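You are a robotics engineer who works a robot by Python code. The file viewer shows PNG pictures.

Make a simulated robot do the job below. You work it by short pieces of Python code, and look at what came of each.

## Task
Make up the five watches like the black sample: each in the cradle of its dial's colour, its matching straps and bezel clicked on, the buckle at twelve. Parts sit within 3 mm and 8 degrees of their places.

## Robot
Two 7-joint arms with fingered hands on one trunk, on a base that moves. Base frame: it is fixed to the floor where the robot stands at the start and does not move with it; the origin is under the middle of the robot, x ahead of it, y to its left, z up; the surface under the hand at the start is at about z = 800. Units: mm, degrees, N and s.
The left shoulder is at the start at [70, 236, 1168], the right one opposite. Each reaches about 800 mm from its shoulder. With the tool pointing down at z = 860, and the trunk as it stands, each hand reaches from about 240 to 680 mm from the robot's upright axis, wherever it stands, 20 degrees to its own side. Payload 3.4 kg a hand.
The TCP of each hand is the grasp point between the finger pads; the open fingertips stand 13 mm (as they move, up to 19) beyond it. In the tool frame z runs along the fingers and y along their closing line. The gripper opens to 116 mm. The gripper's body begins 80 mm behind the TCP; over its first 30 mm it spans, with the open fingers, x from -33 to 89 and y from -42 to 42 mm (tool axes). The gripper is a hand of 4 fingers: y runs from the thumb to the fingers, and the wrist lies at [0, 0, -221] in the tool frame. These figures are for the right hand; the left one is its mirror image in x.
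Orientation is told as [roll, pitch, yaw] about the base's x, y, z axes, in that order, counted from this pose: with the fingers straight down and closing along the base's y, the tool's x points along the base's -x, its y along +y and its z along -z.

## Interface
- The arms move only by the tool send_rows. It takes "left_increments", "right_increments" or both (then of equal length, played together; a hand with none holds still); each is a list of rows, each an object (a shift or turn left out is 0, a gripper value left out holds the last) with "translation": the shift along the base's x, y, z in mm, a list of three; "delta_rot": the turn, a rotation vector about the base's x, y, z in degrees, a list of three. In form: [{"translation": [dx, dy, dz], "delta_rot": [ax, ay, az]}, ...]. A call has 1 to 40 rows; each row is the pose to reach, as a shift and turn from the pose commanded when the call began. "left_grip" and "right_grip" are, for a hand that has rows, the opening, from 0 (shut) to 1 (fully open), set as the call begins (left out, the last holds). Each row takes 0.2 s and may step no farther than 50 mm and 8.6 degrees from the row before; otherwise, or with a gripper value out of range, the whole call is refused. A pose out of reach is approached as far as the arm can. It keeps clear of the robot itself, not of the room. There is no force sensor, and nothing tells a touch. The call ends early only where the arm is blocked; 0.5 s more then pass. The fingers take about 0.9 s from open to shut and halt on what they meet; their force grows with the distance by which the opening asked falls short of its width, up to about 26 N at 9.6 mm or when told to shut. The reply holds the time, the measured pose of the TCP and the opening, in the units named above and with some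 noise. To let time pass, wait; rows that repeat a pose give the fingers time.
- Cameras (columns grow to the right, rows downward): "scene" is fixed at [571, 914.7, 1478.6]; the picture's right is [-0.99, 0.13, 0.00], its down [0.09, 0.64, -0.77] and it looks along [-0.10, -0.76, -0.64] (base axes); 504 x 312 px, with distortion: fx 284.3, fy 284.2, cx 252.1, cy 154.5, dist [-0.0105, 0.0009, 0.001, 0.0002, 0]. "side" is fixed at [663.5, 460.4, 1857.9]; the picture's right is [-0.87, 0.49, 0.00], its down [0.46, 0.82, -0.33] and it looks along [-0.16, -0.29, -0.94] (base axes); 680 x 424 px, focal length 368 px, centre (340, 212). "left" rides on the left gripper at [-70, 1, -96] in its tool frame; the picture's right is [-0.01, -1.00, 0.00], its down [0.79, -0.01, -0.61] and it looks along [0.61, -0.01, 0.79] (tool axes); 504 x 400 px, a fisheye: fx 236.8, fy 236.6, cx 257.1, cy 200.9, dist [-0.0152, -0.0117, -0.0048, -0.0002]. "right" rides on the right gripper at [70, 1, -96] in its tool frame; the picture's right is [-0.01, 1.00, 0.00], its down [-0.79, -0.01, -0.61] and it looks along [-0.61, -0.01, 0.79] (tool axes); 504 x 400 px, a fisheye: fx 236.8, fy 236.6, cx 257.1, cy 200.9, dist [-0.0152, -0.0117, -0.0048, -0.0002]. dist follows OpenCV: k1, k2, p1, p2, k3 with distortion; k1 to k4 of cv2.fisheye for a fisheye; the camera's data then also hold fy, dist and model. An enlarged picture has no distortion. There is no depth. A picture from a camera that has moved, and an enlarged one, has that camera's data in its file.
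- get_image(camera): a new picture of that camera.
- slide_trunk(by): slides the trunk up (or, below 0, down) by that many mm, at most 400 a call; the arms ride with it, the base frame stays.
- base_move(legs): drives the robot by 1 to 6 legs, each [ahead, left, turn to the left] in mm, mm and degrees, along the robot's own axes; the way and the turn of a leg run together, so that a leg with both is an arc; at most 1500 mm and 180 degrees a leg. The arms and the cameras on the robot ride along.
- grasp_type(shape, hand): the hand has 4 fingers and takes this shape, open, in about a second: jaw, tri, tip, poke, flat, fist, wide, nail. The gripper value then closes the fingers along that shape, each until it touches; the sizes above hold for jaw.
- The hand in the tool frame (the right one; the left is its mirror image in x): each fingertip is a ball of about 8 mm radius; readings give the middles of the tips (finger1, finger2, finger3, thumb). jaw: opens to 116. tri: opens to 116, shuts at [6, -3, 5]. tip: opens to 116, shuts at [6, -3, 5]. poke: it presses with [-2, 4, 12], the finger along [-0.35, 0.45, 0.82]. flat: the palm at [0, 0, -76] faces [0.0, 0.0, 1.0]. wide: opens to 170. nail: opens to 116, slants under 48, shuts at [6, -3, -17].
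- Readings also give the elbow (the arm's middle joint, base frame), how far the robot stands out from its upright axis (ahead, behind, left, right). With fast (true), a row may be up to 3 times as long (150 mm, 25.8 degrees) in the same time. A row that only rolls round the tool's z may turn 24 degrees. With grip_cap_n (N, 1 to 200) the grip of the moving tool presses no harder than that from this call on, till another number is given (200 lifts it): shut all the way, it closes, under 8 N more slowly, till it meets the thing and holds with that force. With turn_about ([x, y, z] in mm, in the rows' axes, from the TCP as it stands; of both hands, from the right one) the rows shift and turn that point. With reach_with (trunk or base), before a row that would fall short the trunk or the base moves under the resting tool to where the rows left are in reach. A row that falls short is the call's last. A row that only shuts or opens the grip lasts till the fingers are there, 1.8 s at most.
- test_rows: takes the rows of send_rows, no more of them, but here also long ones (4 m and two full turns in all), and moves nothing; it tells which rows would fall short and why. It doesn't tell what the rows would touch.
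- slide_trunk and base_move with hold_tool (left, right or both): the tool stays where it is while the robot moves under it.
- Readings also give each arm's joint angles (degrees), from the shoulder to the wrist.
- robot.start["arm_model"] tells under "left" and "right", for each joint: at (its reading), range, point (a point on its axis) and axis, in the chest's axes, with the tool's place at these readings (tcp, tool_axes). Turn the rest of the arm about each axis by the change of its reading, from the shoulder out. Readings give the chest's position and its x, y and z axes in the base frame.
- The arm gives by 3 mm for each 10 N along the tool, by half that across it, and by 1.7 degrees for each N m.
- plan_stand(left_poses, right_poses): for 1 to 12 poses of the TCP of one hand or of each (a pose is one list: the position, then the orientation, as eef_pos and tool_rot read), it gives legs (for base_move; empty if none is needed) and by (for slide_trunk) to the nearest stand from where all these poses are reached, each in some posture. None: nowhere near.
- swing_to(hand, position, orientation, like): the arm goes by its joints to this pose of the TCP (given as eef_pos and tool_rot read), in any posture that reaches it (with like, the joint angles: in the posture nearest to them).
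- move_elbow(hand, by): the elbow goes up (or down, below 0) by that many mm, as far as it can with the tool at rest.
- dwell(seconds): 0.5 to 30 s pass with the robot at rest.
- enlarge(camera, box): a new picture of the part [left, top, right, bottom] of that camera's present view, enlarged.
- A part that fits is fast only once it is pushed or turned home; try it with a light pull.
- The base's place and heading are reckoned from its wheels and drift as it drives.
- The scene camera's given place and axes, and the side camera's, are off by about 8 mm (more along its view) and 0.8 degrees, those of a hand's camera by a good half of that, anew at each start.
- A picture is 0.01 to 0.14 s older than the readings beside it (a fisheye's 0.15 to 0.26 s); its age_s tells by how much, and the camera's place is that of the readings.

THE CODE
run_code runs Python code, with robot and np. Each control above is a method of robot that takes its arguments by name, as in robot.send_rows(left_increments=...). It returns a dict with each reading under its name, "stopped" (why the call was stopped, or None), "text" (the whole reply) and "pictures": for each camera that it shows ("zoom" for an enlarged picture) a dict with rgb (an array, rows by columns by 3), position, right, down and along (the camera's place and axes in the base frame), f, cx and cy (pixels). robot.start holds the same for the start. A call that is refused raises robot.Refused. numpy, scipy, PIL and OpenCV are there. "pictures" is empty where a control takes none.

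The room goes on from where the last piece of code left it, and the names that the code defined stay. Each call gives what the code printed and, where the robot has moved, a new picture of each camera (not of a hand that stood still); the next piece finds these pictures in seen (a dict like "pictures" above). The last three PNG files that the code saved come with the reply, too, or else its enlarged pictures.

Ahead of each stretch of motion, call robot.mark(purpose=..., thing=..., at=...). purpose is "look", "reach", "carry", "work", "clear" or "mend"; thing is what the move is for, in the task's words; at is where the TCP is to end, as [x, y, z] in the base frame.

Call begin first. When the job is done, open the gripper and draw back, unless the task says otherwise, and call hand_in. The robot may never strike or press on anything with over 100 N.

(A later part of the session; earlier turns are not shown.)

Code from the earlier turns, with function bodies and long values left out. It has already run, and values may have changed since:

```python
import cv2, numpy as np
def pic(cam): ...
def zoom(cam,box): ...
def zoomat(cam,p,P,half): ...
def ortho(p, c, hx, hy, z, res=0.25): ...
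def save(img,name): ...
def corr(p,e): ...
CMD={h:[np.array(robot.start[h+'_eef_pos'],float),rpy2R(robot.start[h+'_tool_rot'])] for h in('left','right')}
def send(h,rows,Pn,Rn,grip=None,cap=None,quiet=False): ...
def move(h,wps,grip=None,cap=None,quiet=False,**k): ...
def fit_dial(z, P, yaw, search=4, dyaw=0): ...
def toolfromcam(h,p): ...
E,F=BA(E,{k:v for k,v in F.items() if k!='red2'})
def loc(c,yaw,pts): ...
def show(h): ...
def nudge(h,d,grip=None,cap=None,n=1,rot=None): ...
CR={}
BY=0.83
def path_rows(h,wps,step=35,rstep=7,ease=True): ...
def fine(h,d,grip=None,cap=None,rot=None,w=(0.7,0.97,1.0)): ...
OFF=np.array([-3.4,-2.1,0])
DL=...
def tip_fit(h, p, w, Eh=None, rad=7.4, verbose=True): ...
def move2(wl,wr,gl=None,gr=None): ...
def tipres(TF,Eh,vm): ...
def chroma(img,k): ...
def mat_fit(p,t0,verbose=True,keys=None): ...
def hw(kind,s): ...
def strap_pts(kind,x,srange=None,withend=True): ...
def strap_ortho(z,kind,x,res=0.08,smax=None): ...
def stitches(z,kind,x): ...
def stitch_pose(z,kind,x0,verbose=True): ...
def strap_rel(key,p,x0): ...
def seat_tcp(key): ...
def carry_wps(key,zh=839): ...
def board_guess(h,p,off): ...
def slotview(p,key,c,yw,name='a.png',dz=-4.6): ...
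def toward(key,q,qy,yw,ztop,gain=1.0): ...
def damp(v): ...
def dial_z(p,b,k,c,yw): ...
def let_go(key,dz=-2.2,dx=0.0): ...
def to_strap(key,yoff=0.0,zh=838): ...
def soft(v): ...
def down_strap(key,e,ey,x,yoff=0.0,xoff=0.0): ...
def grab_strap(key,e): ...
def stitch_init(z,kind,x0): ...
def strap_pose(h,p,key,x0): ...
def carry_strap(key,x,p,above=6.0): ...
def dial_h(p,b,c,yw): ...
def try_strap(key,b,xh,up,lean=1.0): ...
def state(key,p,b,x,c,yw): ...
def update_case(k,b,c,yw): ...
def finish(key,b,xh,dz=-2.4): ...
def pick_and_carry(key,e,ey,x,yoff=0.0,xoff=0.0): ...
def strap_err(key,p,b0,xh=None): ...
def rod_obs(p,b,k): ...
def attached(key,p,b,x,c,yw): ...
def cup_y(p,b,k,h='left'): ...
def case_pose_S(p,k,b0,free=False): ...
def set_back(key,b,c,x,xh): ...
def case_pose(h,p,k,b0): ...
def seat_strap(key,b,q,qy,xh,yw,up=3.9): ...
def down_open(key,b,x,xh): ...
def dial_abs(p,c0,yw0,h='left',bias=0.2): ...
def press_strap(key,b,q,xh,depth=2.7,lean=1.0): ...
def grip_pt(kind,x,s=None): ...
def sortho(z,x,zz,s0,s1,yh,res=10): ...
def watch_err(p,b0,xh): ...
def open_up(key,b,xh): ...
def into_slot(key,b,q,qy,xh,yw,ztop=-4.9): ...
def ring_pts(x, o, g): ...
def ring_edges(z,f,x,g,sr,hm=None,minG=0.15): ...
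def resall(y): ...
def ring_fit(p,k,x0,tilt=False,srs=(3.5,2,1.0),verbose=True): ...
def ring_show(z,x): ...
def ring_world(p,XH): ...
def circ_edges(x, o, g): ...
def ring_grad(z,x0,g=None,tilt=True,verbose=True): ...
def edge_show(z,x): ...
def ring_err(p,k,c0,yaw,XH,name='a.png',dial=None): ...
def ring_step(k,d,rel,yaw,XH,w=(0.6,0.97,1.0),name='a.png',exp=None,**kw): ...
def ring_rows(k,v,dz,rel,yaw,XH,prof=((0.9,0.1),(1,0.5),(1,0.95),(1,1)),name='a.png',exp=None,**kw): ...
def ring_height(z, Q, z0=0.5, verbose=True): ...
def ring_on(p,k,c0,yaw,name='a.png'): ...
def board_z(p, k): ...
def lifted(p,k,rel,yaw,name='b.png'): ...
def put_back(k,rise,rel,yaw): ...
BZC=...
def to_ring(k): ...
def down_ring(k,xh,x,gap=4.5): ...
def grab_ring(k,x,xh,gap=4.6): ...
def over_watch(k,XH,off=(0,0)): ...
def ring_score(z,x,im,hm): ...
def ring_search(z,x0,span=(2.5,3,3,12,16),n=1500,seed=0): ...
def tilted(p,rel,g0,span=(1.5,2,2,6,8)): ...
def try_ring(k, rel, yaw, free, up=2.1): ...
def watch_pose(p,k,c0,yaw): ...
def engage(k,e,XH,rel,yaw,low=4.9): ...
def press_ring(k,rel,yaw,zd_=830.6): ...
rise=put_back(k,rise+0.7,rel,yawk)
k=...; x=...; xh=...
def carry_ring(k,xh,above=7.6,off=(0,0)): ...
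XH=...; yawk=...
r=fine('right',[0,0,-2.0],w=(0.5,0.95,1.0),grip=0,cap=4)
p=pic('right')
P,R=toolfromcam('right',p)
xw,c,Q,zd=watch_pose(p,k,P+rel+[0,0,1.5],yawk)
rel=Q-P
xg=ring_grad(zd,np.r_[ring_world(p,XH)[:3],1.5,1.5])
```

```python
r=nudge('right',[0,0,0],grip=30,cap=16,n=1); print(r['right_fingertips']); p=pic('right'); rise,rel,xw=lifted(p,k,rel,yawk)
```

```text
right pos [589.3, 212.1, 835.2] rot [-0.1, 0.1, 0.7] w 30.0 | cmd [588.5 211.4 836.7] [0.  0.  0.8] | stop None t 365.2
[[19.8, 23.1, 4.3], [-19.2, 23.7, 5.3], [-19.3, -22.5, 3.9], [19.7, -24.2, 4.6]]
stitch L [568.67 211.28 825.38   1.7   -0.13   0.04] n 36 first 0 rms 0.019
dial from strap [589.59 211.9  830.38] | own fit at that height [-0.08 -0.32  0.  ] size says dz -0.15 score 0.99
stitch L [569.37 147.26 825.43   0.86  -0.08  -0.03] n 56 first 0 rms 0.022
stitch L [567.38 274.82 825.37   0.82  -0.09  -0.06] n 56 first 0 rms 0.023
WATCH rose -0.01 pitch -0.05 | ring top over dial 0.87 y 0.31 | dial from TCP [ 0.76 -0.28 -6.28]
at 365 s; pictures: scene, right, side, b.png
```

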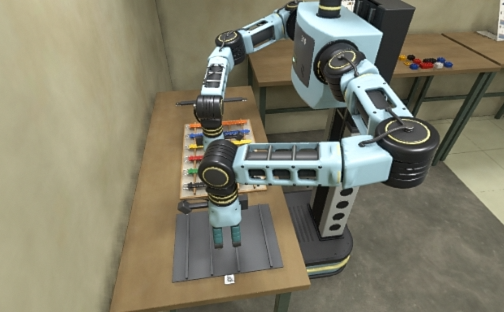

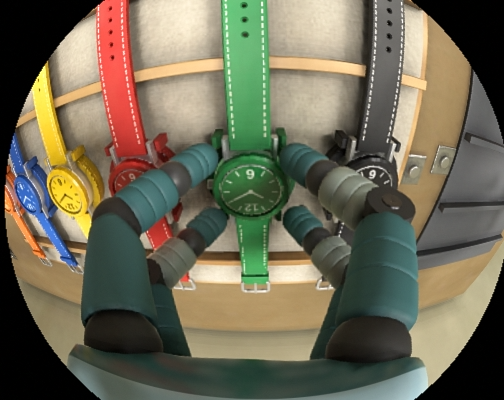

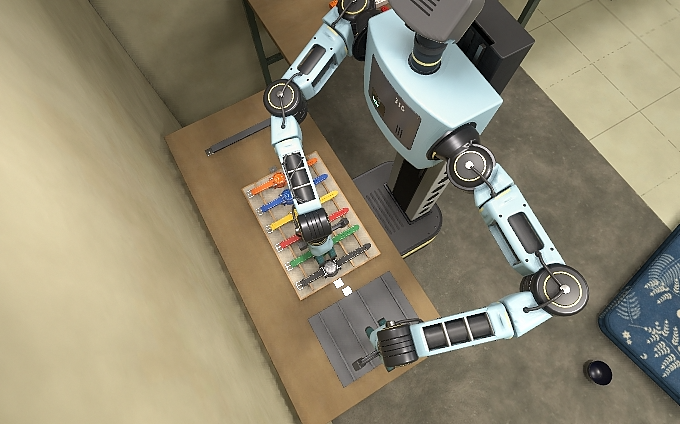

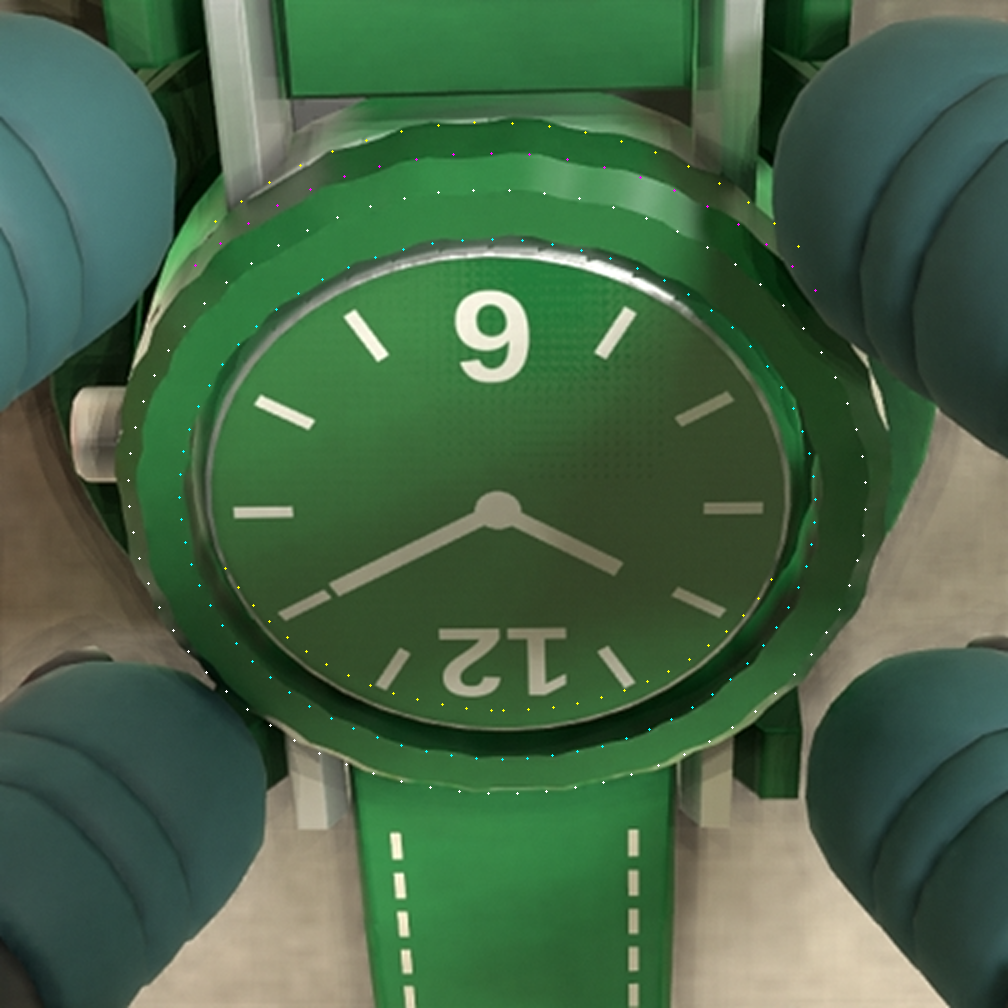

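```python
rel2=press_ring(k,rel,yawk)
if rel2 is not None: rise,rel,xw=try_ring(k,rel2,yawk,7.1,up=2.9)
```

```text
right pos [588.1, 211.4, 843.9] rot [-0.1, 0.1, 0.6] w 30.0 | cmd [588.5 211.4 844.4] [0.  0.  0.8] | stop None t 366.2
stitch L [569.84 212.02 827.89   1.63  -0.06   0.07] n 38 first 0 rms 0.017
dial from strap [590.78 212.62 832.87] | own fit at that height [-0.07 -0.35  0.  ] size says dz -0.2 score 0.99
  ring by edges [ 0.58  0.27 -1.02 -0.38 -0.25] [(88, -0.11), (13, 0.2), (28, 0.15), (40, -0.03), (109, 0.0)]
loose ring [ 0.58  0.27 -0.02 -0.38 -0.25] dial from TCP [  1.02  -0.26 -12.61]
right pos [588.6, 211.3, 841.5] rot [-0.1, 0.0, 0.6] w 5.3 | cmd [589.  211.3 837.5] [0.  0.  0.8] | stop None t 368.8
stitch L [569.82 211.21 825.12   1.66  -0.12   0.07] n 38 first 0 rms 0.019
dial from strap [590.75 211.81 830.12] | own fit at that height [-0.12 -0.57  0.  ] size says dz -1.48 score 0.67
pressing: dial from TCP [  0.34  -0.17 -12.71] so about 19 N
right pos [590.6, 212.1, 833.8] rot [-0.1, 0.1, 0.7] w 31.1 | cmd [589.4 211.2 834.7] [0.  0.  0.8] | stop None t 369.9
stitch L [571.05 211.17 825.59   1.84  -0.09  -0.01] n 36 first 0 rms 0.016
dial from strap [591.98 211.84 830.58] | own fit at that height [-0.06 -0.33  0.  ] size says dz -0.15 score 0.99
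stitch L [571.74 148.03 825.62   0.81  -0.08   0.05] n 56 first 0 rms 0.019
stitch L [569.92 275.58 825.69   0.75  -0.06   0.01] n 54 first 0 rms 0.025
WATCH rose -0.06 pitch -0.02 | ring top over dial 1.04 y -0.03 | dial from TCP [-0.41 -0.49 -5.26]
right pos [589.3, 212.6, 833.9] rot [-0.1, 0.1, 0.7] w 18.0 | cmd [589.4 211.2 833.6] [0.  0.  0.8] | stop None t 370.7
[[19.5, 19.1, 6.3], [-19.0, 19.0, 4.3], [-19.7, -19.4, 5.4], [17.9, -17.4, 6.3]]
right pos [590.8, 211.5, 834.4] rot [-0.1, 0.1, 0.6] w 20.3 | cmd [589.4 211.2 836.5] [0.  0.  0.8] | stop None t 371.4
stitch L [570.3  212.12 826.73   1.22  -0.72  -0.87] n 36 first 0 rms 0.018
dial from strap [591.18 212.64 831.96] | own fit at that height [-0.1  -0.36  0.  ] size says dz 0.31 score 0.98
stitch L [570.96 148.35 825.96   0.83  -0.22  -0.02] n 56 first 0 rms 0.018
stitch L [569.08 275.88 825.94   0.75  -0.23  -0.07] n 54 first 0 rms 0.025
WATCH rose 0.97 pitch -0.5 | ring top over dial 1.04 y -0.03 | dial from TCP [-0.43  0.33 -3.62]
at 371 s; pictures: scene, right, side, c.png, a.png, b.png
```

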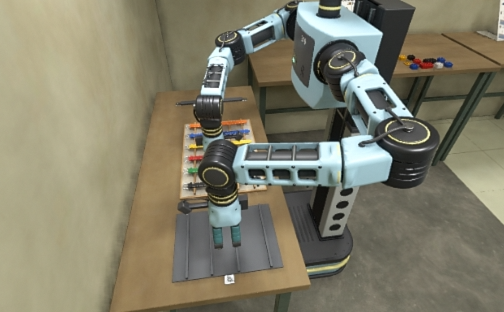

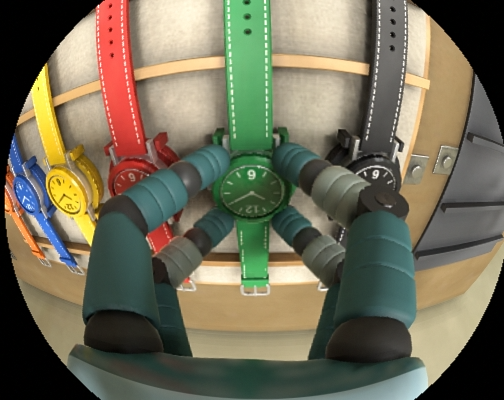

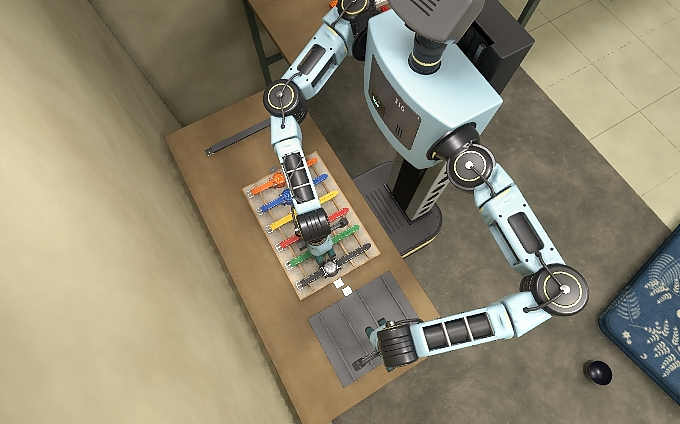

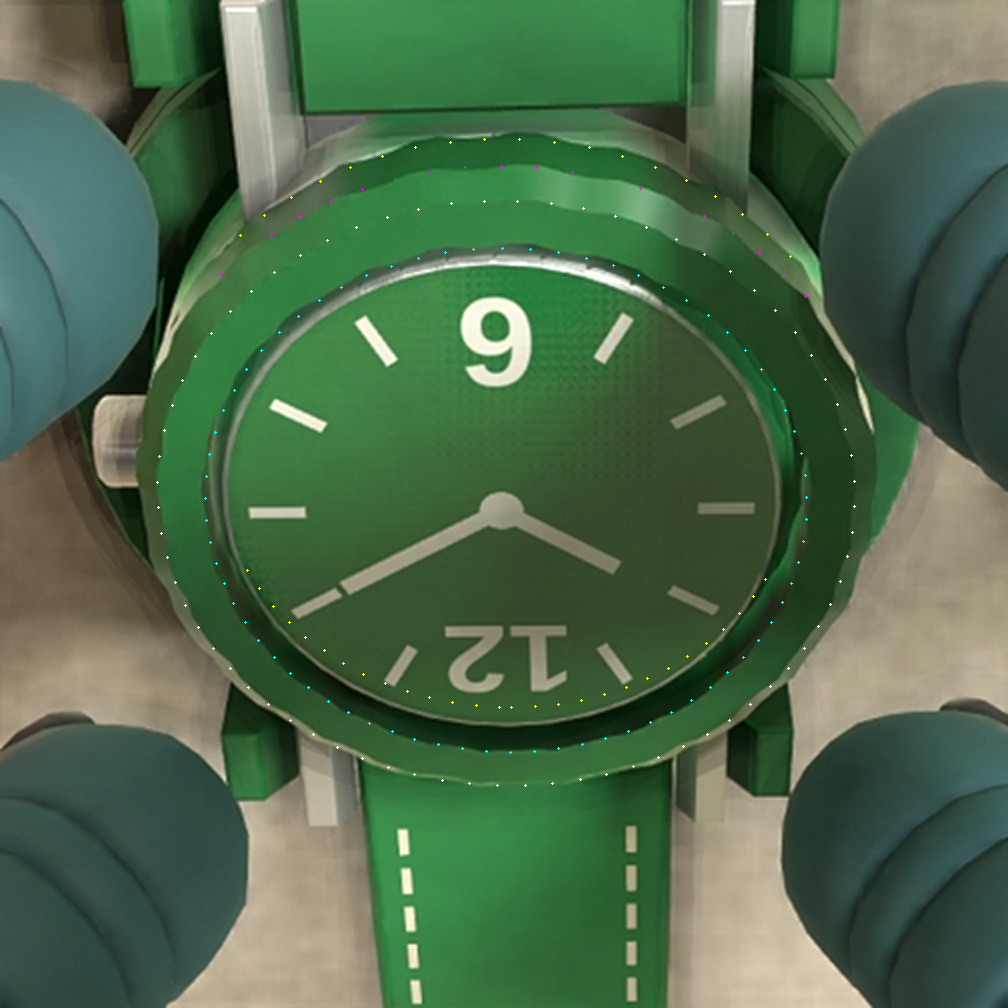

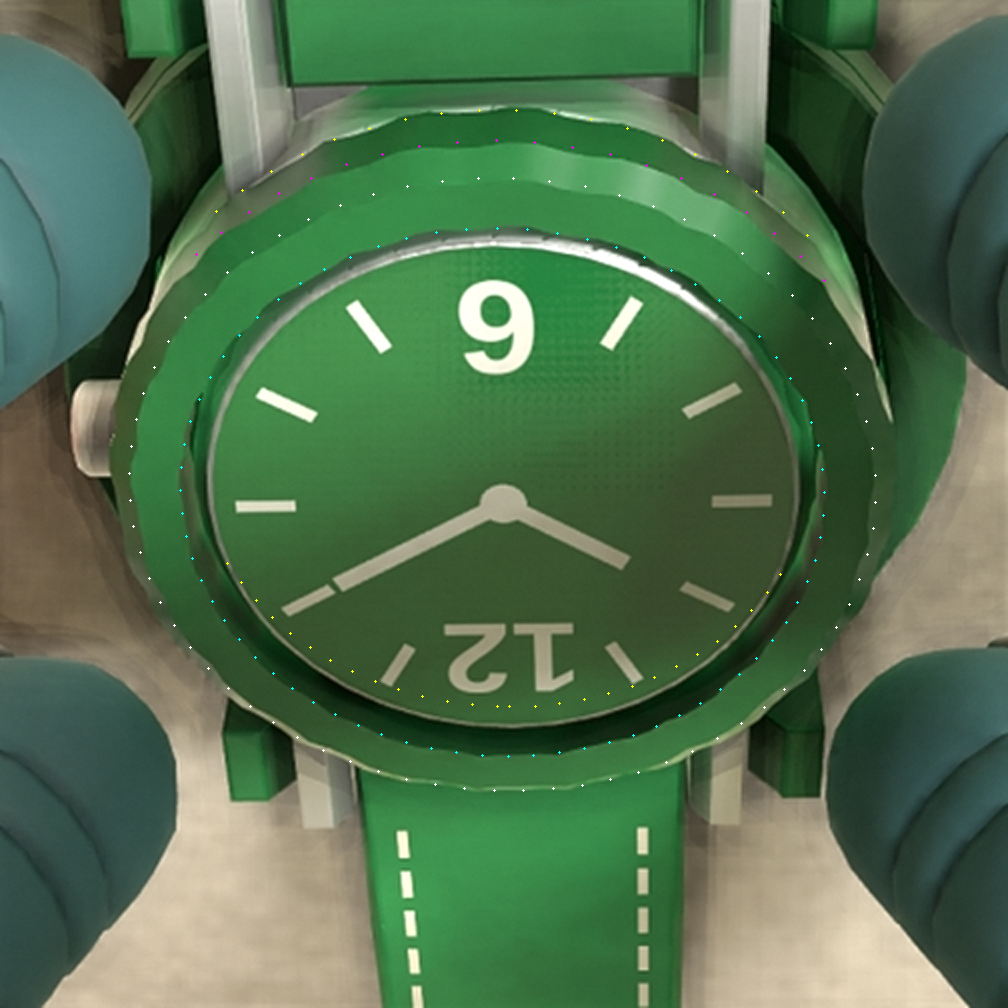

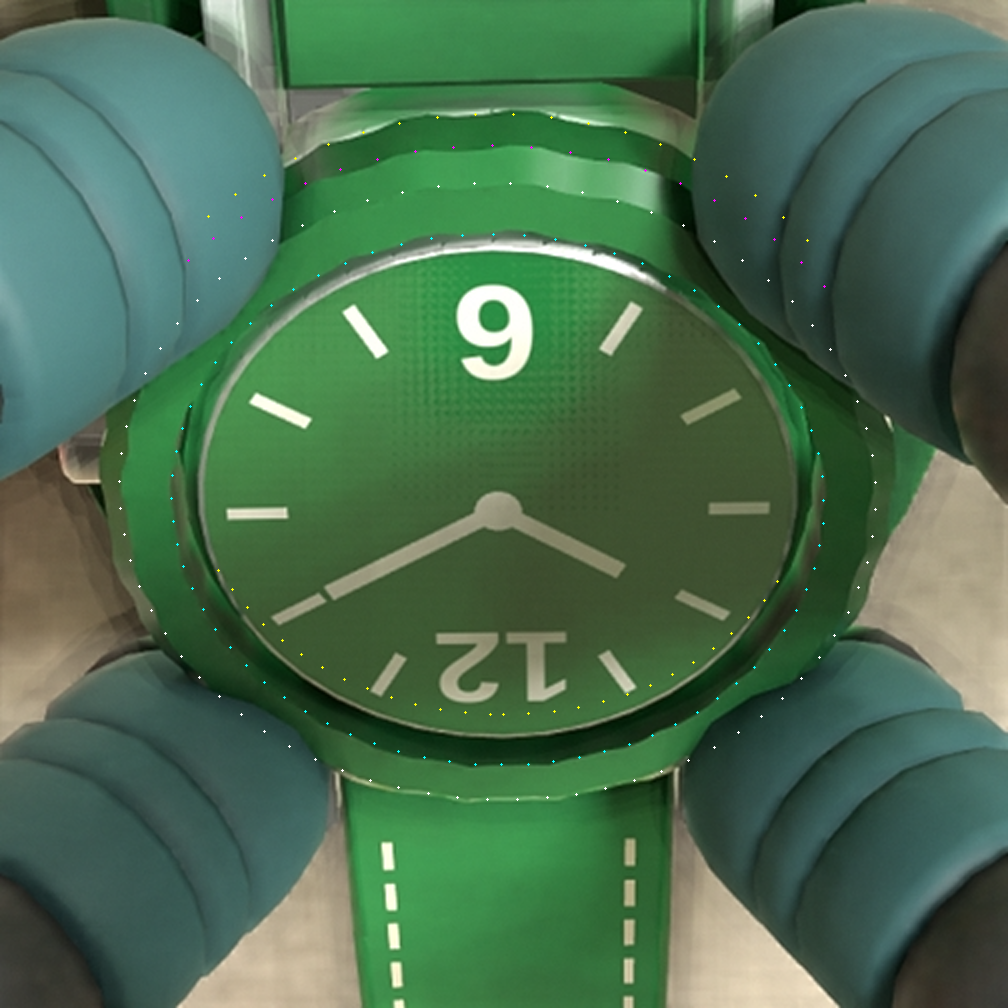

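```python
rise=put_back(k,rise+0.7,rel,yawk)
if abs(rise)<0.5:
    P=CMD['right'][0]; robot.mark(purpose='clear',thing='the five watches',at=[545.,-170.,930.])
    r=move('right',[(P+[0,0,16],None,10),(P+[-2,-12,45],None,24),(np.array([545,-170,930.]),(0,0,0),45)])
```

```text
right pos [589.8, 211.6, 832.7] rot [-0.1, 0.1, 0.7] w 20.4 | cmd [589.4 211.2 834.7] [0.  0.  0.8] | stop None t 372.1
right pos [589.7, 211.9, 832.5] rot [-0.1, 0.1, 0.7] w 37.6 | cmd [589.4 211.2 834.7] [0.  0.  0.8] | stop None t 373.1
stitch L [568.65 211.98 825.91   1.27  -0.09   0.08] n 36 first 0 rms 0.016
dial from strap [589.59 212.44 830.9 ] | own fit at that height [-0.08 -0.35  0.  ] size says dz -0.18 score 1.0
stitch L [569.61 147.9  825.97   0.88  -0.11  -0.  ] n 56 first 0 rms 0.019
stitch L [567.62 275.45 826.01   0.82  -0.1   -0.03] n 54 first 0 rms 0.027
WATCH rose -0.08 pitch 0.02 | ring top over dial 1.05 y -0.05 | dial from TCP [-0.43 -0.07 -3.45]
[[18.4, 26.4, 5.1], [-18.4, 26.3, 4.7], [-18.6, -26.4, 5.6], [19.1, -26.2, 6.0]]
right pos [545.8, -170.1, 929.1] rot [0.0, 0.1, 0.2] w 36.8 | cmd [ 545. -170.  930.] [0. 0. 0.] | stop None t 376.3
at 376 s; pictures: scene, right, side, b.png
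```

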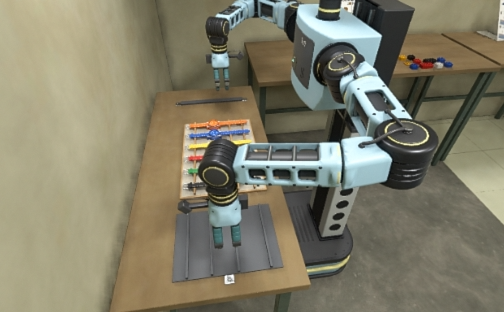

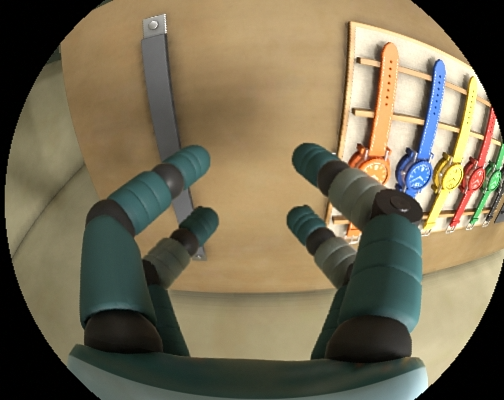

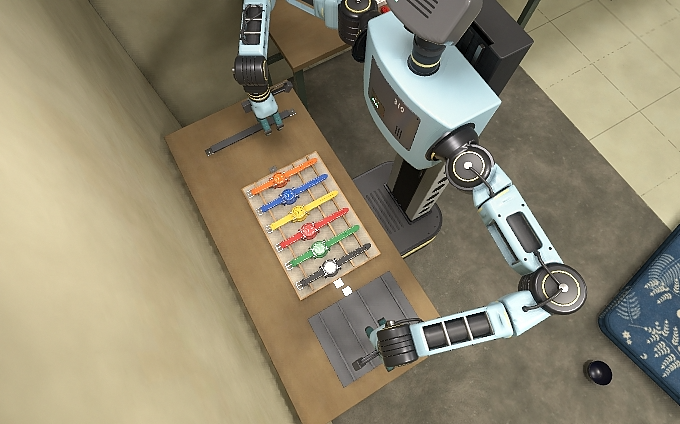

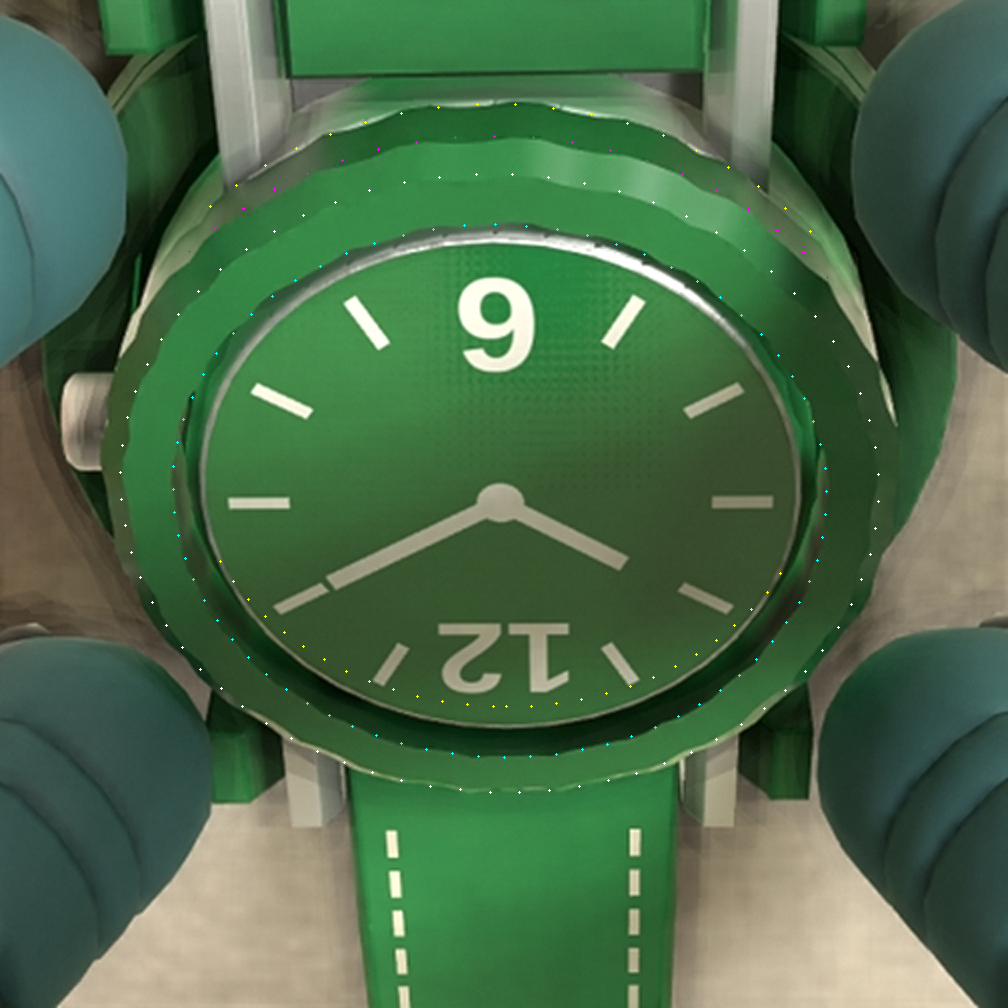

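```python
ps=corr(pic('side'),E['side']); tiles=[]
CRS=dict(CR); CRS['sample']=np.array([590.9,277.4,CR['yellow'][2]])
for kk in['orange','blue','yellow','red','green','sample']:
    c=CRS[kk]+[0,0,10.5]; zz=corr(zoomat('side',ps,c-[12,0,0],57),E['side']); Q,y,sc=fit_dial(zz,c,BY); print(kk,'dial from its cradle',(Q-c)[:2].round(2),'turn',round(y-BY,2),'score',round(sc,2))
    tiles.append(ortho(zz,[c[0]-12,c[1]],128,31,826,0.28))
save(np.hstack(tiles[::-1]),'a.png')
zz=zoomat('side',ps,np.array([580,118,825.]),115); save(zz['rgb'],'b.png')
save(zoom('right',[330,30,504,250])['rgb'],'c.png')
```

```text
orange dial from its cradle [ 0.41 -0.45] turn 0.0 score 0.95
blue dial from its cradle [-0.26 -0.04] turn -0.15 score 0.96
yellow dial from its cradle [-0.48  0.16] turn -0.15 score 0.98
red dial from its cradle [0.12 0.27] turn 0.15 score 0.97
green dial from its cradle [0.06 0.18] turn -0.35 score 0.94
sample dial from its cradle [3.51 0.14] turn 1.0 score 0.1
at 376 s; pictures: a.png, b.png, c.png
```

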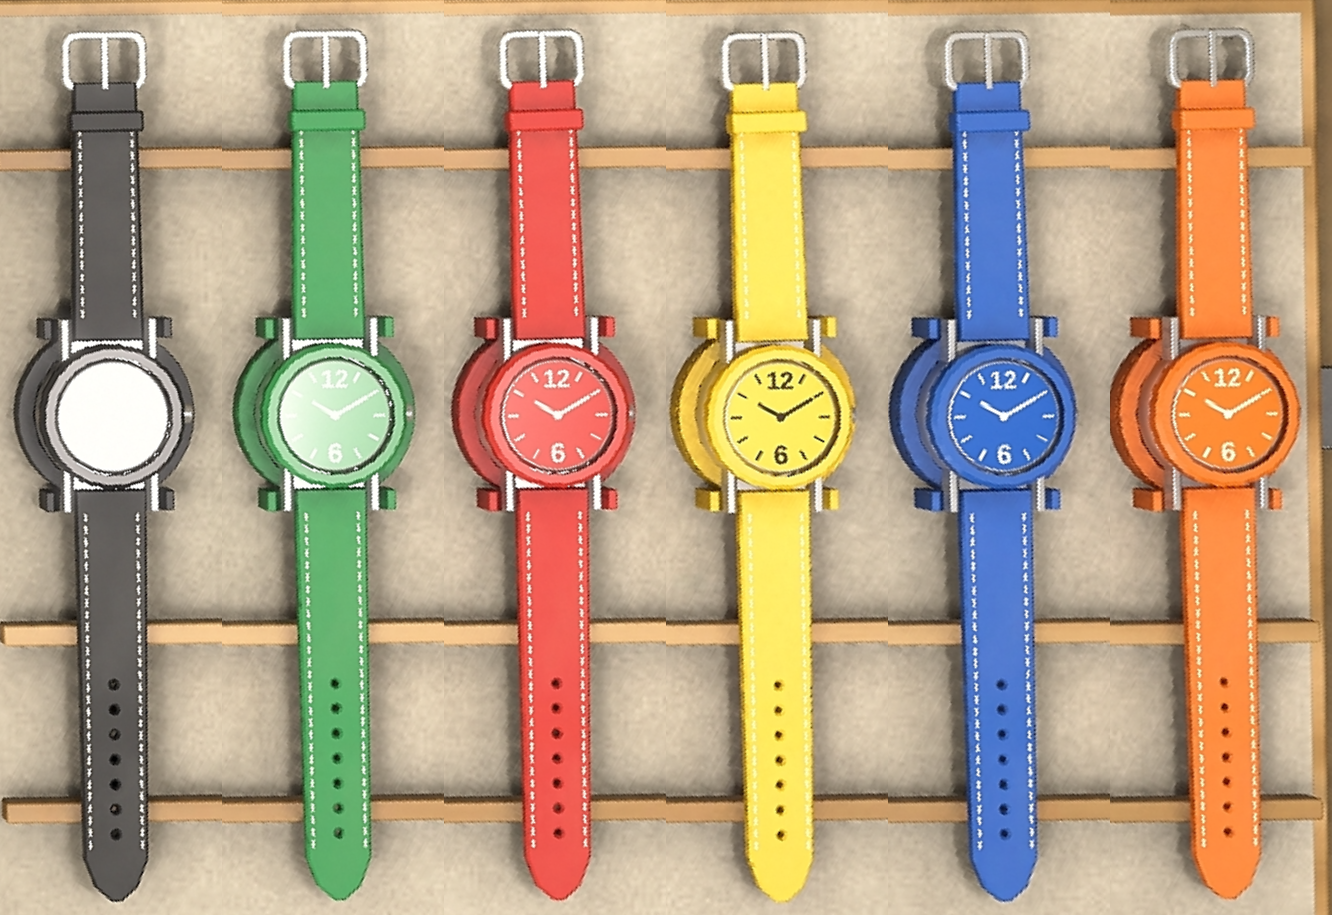

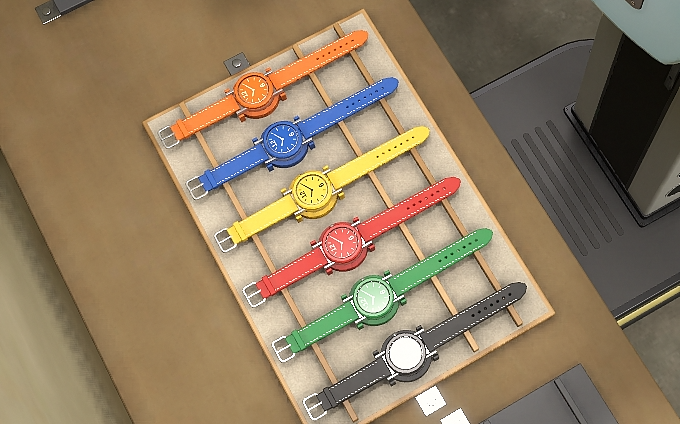

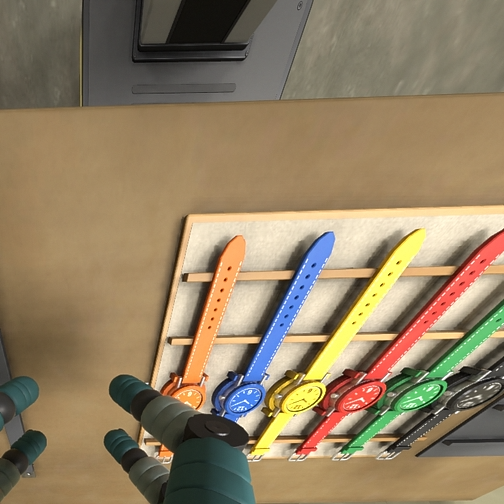

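Request:
hand_in()

```text
Handed in.
```

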